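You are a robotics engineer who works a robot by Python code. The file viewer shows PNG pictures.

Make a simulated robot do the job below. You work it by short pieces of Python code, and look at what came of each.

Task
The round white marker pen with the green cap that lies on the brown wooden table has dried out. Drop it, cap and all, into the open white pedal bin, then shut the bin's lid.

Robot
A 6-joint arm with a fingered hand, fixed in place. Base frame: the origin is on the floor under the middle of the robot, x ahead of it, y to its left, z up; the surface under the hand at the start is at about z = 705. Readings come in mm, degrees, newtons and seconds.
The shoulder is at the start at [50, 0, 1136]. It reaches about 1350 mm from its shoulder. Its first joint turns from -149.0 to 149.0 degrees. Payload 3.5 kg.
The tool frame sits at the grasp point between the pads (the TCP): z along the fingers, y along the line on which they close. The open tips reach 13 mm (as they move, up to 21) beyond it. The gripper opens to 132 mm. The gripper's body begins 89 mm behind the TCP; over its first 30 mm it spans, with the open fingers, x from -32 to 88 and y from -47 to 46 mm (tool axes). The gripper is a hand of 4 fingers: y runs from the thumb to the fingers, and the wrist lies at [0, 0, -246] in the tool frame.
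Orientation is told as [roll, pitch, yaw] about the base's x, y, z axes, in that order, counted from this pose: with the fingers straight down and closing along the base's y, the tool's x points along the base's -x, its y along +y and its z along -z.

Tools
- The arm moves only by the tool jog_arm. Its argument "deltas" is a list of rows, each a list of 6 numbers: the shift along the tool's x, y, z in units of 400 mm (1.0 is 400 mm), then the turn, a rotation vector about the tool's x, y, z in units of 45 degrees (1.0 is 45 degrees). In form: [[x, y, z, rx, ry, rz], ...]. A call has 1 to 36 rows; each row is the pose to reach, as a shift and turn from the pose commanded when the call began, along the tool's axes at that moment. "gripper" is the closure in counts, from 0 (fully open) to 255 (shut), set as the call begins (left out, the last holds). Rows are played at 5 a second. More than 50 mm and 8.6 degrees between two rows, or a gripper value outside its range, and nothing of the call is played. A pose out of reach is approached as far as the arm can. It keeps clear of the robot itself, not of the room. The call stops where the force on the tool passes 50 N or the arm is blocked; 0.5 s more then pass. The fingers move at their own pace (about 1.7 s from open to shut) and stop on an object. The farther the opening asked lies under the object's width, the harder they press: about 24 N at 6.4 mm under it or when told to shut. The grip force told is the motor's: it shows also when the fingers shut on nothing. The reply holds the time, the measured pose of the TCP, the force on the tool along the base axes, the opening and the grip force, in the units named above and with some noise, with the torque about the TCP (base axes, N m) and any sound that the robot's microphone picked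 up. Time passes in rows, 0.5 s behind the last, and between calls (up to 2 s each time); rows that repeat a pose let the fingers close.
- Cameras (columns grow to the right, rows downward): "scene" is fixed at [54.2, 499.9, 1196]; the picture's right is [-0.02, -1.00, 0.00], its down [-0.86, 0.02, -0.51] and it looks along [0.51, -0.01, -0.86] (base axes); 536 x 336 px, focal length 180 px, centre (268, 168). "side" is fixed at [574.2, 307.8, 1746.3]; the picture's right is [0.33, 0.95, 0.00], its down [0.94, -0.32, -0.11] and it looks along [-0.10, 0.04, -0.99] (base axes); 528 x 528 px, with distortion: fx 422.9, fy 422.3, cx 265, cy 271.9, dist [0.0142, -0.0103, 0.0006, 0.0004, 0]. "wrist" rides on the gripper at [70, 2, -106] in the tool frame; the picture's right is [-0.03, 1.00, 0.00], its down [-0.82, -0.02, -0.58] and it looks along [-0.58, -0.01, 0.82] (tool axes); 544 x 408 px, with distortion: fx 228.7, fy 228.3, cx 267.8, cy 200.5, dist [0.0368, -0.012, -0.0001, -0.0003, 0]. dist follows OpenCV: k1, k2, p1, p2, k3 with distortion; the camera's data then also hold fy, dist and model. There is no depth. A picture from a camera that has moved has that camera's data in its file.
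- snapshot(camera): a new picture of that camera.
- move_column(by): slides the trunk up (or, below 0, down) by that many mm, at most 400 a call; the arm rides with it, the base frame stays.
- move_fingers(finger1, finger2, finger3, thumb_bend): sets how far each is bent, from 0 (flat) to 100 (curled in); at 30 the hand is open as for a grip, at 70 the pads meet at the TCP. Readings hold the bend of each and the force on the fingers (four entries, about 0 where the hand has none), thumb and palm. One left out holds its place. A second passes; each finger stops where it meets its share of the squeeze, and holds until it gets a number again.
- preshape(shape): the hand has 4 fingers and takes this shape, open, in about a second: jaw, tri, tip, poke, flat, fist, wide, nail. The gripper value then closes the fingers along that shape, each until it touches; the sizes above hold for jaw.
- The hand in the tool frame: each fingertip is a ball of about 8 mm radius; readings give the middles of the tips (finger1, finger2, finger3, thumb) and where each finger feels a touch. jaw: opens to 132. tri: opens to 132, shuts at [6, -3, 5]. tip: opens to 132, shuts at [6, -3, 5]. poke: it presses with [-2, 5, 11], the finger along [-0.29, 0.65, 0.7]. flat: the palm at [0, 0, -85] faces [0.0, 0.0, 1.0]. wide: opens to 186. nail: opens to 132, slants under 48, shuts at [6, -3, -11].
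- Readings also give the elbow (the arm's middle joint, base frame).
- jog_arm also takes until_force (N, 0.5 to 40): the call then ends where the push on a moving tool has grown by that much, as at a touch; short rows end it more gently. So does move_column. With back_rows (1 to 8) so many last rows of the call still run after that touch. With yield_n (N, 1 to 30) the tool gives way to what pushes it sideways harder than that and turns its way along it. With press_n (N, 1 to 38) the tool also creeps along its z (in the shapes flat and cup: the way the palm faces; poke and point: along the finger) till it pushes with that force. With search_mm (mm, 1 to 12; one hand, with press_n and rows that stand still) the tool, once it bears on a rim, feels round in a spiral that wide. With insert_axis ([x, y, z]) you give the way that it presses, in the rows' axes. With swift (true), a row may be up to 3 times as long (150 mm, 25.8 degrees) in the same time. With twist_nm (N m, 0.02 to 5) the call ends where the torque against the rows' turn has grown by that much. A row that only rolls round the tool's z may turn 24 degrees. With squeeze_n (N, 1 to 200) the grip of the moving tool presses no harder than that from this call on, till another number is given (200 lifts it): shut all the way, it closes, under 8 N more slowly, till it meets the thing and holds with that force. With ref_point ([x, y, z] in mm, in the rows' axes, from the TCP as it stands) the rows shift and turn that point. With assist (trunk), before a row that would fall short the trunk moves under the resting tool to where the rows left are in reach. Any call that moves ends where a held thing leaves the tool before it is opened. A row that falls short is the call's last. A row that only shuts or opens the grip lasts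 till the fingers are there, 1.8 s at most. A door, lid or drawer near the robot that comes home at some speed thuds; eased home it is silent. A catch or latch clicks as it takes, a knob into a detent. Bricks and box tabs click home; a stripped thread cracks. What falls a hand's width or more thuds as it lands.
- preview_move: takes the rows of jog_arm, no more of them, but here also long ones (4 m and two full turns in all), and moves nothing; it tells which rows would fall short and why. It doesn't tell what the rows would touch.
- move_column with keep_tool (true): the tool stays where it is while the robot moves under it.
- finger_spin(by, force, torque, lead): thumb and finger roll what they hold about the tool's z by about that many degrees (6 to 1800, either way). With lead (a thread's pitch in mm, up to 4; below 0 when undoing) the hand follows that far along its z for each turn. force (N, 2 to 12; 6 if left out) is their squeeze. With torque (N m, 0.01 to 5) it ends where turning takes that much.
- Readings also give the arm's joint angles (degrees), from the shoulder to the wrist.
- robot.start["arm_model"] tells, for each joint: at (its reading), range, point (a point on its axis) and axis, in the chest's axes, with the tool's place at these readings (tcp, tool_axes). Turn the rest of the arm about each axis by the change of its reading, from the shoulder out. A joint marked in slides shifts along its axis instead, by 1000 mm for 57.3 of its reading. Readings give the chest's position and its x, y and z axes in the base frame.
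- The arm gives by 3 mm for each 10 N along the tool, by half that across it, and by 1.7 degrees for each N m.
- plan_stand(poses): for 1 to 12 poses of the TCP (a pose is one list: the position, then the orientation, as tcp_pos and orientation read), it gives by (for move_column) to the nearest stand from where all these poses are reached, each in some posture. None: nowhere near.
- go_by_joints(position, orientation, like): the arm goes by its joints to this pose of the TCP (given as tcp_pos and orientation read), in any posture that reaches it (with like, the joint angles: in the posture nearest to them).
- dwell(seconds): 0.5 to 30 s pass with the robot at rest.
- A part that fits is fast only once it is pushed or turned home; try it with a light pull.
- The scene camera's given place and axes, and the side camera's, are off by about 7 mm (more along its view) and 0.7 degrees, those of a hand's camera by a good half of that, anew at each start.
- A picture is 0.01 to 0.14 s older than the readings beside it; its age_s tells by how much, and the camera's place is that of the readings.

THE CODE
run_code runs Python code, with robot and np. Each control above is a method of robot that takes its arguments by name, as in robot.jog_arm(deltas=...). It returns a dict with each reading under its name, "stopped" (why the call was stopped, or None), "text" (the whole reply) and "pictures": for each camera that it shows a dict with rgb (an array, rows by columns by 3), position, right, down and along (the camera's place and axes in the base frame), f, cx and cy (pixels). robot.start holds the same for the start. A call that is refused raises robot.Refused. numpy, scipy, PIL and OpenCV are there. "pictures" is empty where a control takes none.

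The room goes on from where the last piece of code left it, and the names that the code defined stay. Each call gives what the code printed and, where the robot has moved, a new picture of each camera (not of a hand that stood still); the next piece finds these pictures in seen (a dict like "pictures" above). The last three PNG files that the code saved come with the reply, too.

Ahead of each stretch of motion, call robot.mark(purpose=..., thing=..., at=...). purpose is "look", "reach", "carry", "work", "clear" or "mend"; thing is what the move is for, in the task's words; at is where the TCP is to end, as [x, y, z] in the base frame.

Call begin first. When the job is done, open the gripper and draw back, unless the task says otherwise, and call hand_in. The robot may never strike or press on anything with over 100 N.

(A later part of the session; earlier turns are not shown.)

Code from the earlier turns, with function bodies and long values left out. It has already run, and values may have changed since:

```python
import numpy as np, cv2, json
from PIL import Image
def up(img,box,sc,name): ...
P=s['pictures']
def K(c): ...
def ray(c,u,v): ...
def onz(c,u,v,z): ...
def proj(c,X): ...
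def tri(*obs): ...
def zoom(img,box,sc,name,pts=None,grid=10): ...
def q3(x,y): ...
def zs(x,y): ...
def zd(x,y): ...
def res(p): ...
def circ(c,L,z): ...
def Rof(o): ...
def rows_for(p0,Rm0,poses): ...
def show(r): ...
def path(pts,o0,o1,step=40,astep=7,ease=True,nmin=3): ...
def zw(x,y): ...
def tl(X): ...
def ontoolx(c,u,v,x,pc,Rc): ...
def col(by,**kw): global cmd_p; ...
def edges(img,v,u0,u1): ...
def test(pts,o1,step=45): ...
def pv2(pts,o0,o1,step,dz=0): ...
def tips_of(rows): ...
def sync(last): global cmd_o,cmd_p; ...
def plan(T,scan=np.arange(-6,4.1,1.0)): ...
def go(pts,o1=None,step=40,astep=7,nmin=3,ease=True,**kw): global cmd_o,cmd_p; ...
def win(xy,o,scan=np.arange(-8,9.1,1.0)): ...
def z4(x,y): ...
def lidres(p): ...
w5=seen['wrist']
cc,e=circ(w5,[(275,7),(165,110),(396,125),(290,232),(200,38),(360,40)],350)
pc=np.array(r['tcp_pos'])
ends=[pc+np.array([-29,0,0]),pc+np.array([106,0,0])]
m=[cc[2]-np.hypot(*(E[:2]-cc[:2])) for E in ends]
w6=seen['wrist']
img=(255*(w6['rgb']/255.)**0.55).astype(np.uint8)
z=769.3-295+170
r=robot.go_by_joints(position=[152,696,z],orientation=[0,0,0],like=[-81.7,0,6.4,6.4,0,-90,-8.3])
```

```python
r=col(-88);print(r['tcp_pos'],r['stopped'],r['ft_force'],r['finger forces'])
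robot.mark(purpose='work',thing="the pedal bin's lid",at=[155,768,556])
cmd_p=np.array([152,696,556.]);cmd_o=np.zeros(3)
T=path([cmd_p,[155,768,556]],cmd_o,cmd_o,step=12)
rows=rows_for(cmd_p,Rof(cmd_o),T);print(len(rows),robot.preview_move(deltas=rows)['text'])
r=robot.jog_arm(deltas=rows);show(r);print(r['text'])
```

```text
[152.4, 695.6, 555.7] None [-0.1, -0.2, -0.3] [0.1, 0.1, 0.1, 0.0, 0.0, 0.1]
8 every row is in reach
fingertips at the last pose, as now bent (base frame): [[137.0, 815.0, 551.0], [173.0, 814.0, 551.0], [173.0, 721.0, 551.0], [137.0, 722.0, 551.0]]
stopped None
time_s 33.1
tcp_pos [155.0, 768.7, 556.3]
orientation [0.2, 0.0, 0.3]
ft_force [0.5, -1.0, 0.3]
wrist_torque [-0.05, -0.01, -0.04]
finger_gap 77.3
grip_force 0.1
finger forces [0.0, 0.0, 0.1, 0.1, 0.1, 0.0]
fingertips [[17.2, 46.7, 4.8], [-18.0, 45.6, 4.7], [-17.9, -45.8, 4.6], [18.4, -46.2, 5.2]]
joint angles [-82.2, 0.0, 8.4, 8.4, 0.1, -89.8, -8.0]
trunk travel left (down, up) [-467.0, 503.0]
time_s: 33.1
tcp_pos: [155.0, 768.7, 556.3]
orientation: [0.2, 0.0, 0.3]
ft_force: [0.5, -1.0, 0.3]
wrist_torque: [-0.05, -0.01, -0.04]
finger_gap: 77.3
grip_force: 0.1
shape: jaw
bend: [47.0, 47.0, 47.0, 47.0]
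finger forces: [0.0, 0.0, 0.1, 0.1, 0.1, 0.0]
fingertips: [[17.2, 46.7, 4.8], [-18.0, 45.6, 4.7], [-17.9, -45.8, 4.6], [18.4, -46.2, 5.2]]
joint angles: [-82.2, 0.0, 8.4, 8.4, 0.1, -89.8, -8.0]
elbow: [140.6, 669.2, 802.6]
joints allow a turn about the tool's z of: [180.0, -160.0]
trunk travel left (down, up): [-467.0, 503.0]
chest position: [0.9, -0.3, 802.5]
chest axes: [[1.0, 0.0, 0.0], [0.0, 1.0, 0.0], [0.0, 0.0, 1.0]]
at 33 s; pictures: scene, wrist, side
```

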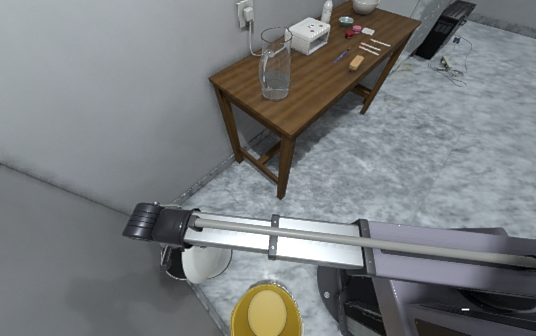

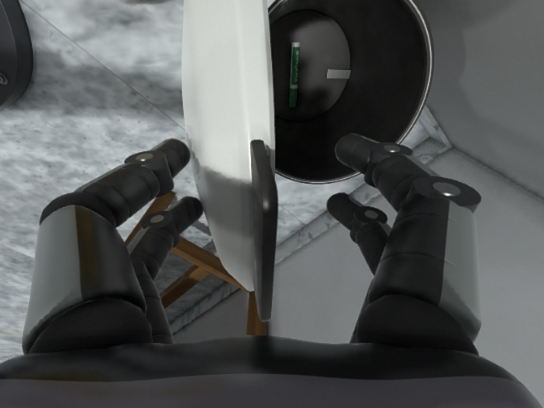

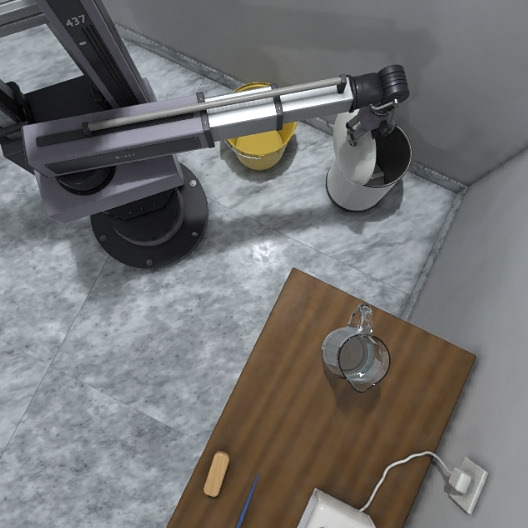

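```python
wa=seen['wrist'];wb=robot.snapshot(camera='wrist')['pictures']['wrist']
print('change',np.abs(wa['rgb'][100:320,230:300].astype(float)-wb['rgb'][100:320,230:300]).mean())
def show(r):
    for k in ('stopped','time_s','tcp_pos','orientation','ft_force','wrist_torque','finger_gap','finger forces','joint angles','trunk travel left (down, up)'):
        print(k,r.get(k))
    for l in r['text'].split('\n'):
        if any(k in l.lower() for k in('heard','touch','short')): print('>>',l)
robot.mark(purpose='work',thing="the pedal bin's lid",at=[160,865,556])
cmd_p=np.array([155,768,556.])
T=path([cmd_p,[160,865,556]],cmd_o,cmd_o,step=14)
rows=rows_for(cmd_p,Rof(cmd_o),T);print(len(rows),robot.preview_move(deltas=rows)['text'])
r=robot.jog_arm(deltas=rows);show(r)
```

```text
change 4.946948051948052
9 every row is in reach
fingertips at the last pose, as now bent (base frame): [[142.0, 912.0, 551.0], [178.0, 911.0, 551.0], [178.0, 819.0, 551.0], [142.0, 819.0, 551.0]]
stopped None
time_s 35.4
tcp_pos [159.4, 864.7, 556.6]
orientation [0.2, 0.0, 0.3]
ft_force [0.8, 0.1, -0.5]
wrist_torque [-0.02, -0.03, 0.0]
finger_gap 77.7
finger forces [0.3, 0.0, 0.0, 0.0, 0.0, 0.1]
joint angles [-82.8, 0.0, 11.2, 11.2, 0.1, -89.8, -7.4]
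trunk travel left (down, up) [-467.0, 503.0]
>> touch: [[18.7, 40.1, 3.0], -, -, -]
at 35 s; pictures: scene, wrist, side
```

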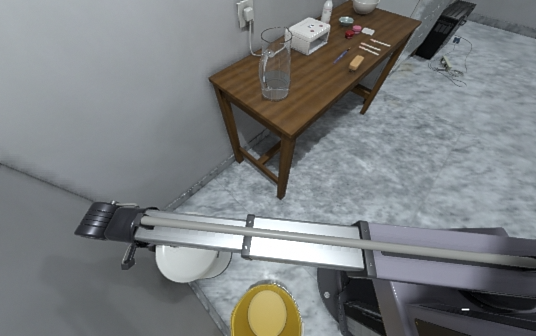

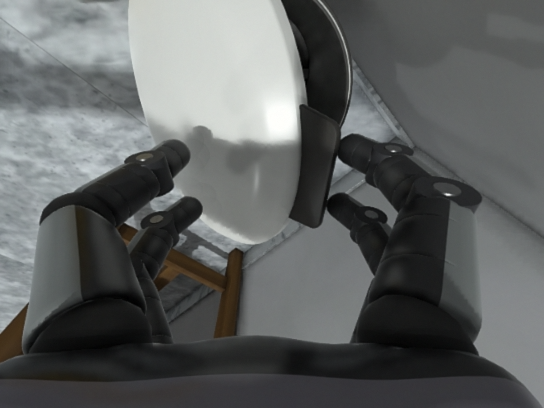

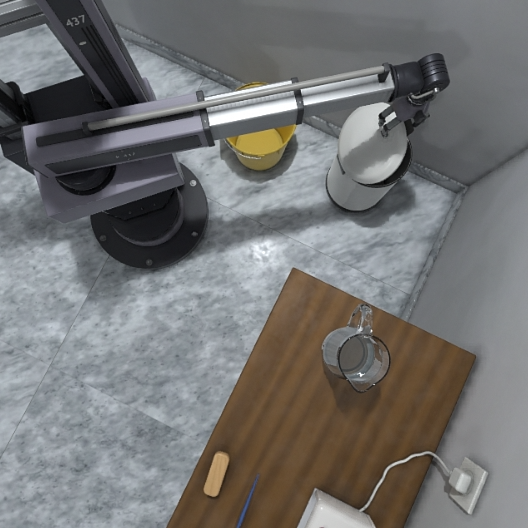

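```python
robot.mark(purpose='clear',thing="the pedal bin's lid",at=[160,865,556])
r=robot.jog_arm(deltas=[[0,0,0,0,0,0]]*4,gripper=0);show(r)
```

```text
stopped None
time_s 37.1
tcp_pos [159.4, 864.4, 556.7]
orientation [0.2, 0.0, 0.3]
ft_force [0.5, 0.2, 0.3]
wrist_torque [-0.01, 0.0, -0.04]
finger_gap 131.0
finger forces [0.0, 0.0, 0.0, 0.0, 0.1, 0.0]
joint angles [-82.8, 0.0, 11.2, 11.2, 0.1, -89.8, -7.4]
trunk travel left (down, up) [-467.0, 503.0]
>> heard: thud
at 37 s; pictures: scene, wrist, side
```

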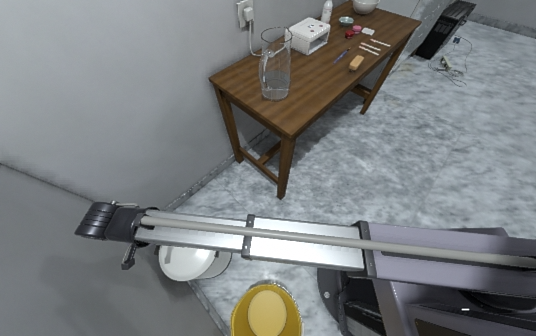

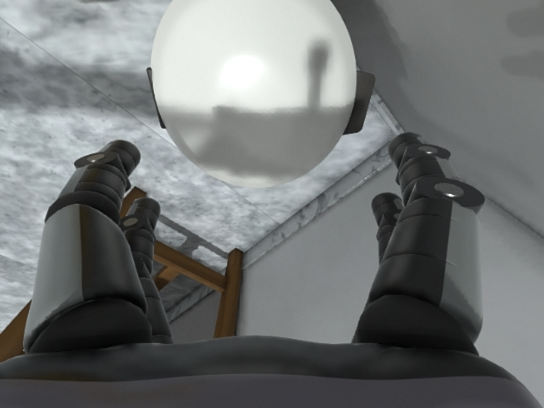

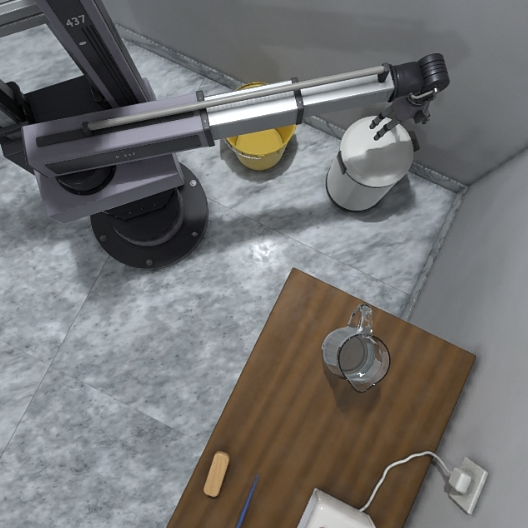

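```python
w7=seen['wrist']
robot.mark(purpose='clear',thing="the pedal bin's lid",at=[150,620,556])
r=robot.go_by_joints(position=[150,620,556.3],orientation=[0,0,0],like=[-80.8,0,4.2,4.2,0,-90,-9.2]);show(r)
E={k:robot.snapshot(camera=k)['pictures'][k] for k in('scene','side','wrist')}
a=np.hstack([P['side']['rgb'],E['side']['rgb']]);b=np.hstack([P['scene']['rgb'],E['scene']['rgb']])[:,:1056]
Image.fromarray(np.vstack([a,b])).save('a.png')
ring=[[156+121*np.cos(t),846+121*np.sin(t),352] for t in np.linspace(0,6.28,40)]
zoom(E['side']['rgb'],(315,95,430,225),8,'b.png',pts=proj(E['side'],ring))
zoom(E['wrist']['rgb'],(290,0,544,220),4,'c.png',pts=proj(E['wrist'],ring))
```

```text
stopped None
time_s 38.7
tcp_pos [149.8, 619.8, 556.6]
orientation [0.3, 0.0, 0.3]
ft_force [-0.1, -0.2, -0.3]
wrist_torque [-0.01, -0.02, 0.01]
finger_gap 131.0
finger forces [0.0, 0.0, 0.0, 0.1, 0.0, 0.1]
joint angles [-80.8, 0.0, 4.2, 4.2, 0.1, -89.7, -9.4]
trunk travel left (down, up) [-467.0, 503.0]
at 39 s; pictures: scene, wrist, side, a.png, b.png, c.png
```

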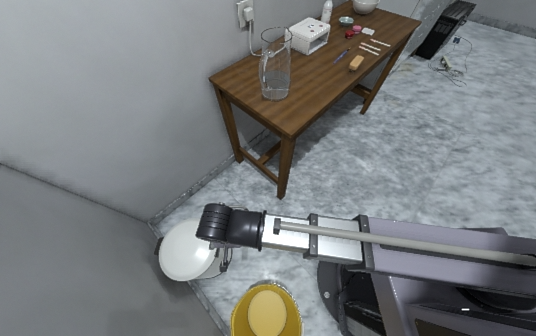

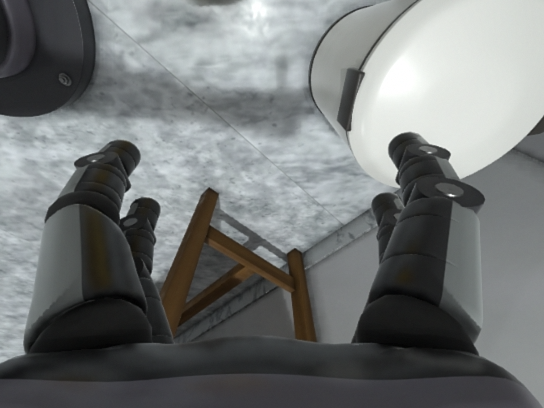

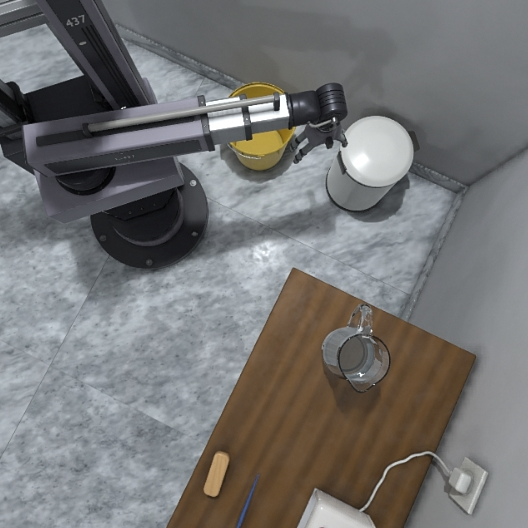

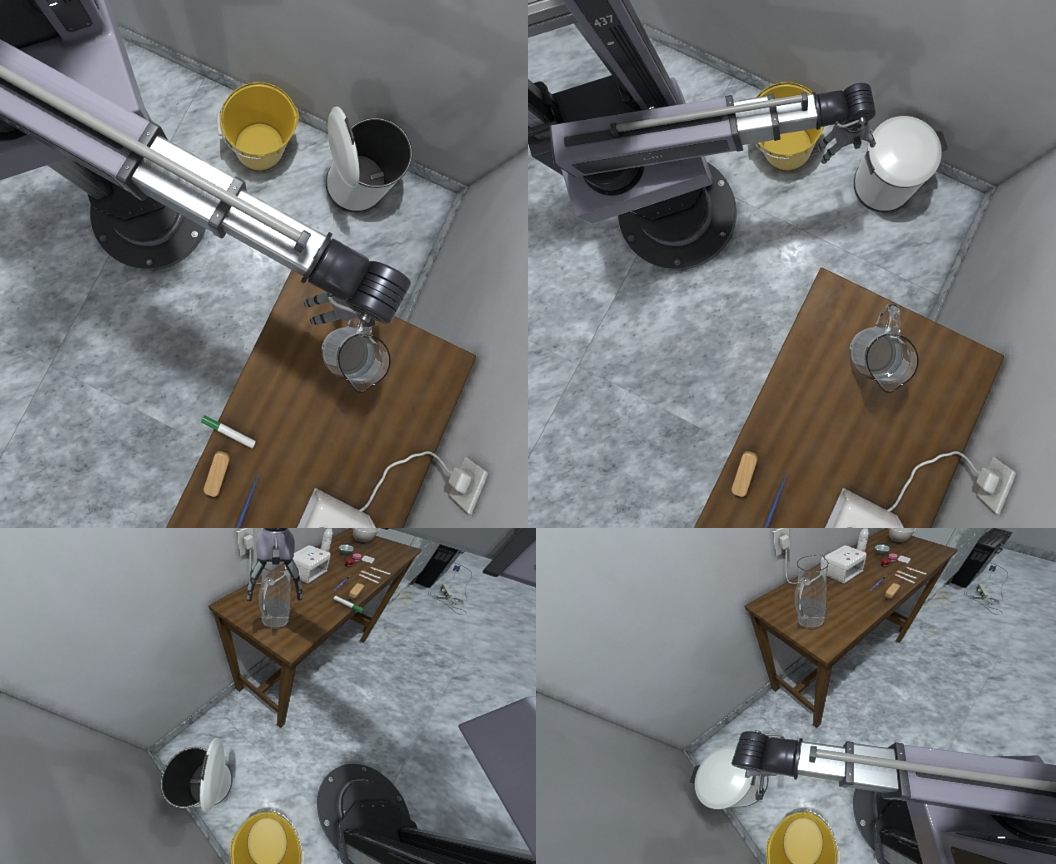

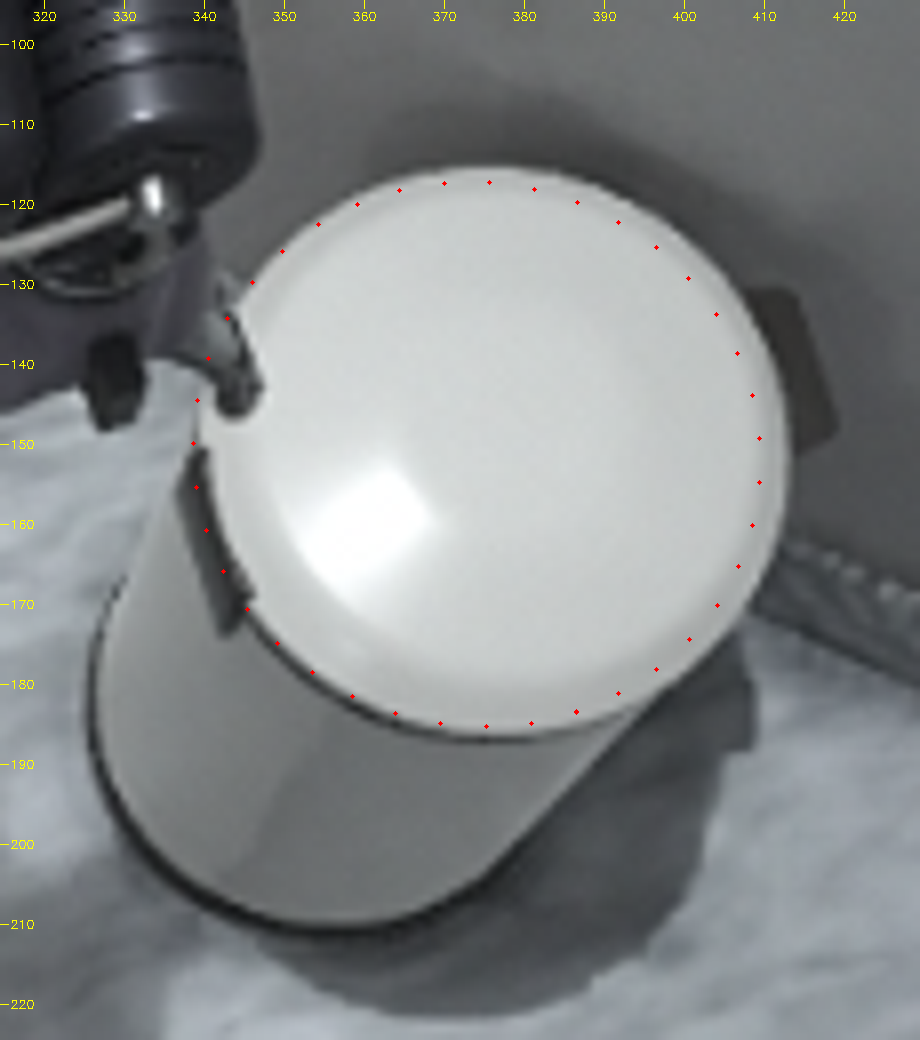

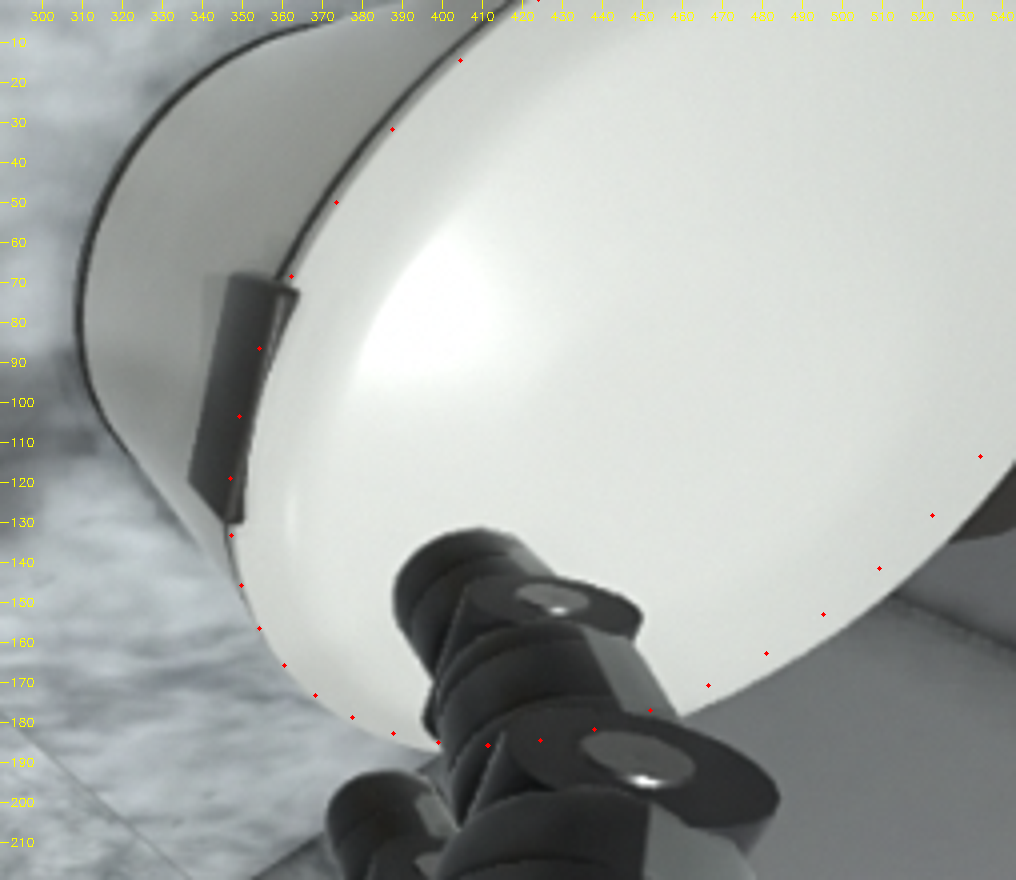

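```python
print('lip +x corner',tri((w7,362,130.5),(E['side'],418.7,148.5)))
print('lip -x corner',tri((w7,374.5,73),(E['side'],413.5,131)))
```

```text
lip +x corner (array([196. , 996.1, 347.2]), [np.float64(0.6), np.float64(0.6)])
lip -x corner (array([ 128.7, 1002.5,  338.6]), [np.float64(2.6), np.float64(2.6)])
at 39 s; pictures: none, as the robot has not moved
```

Request:
hand_in()

```text
Handed in.
```

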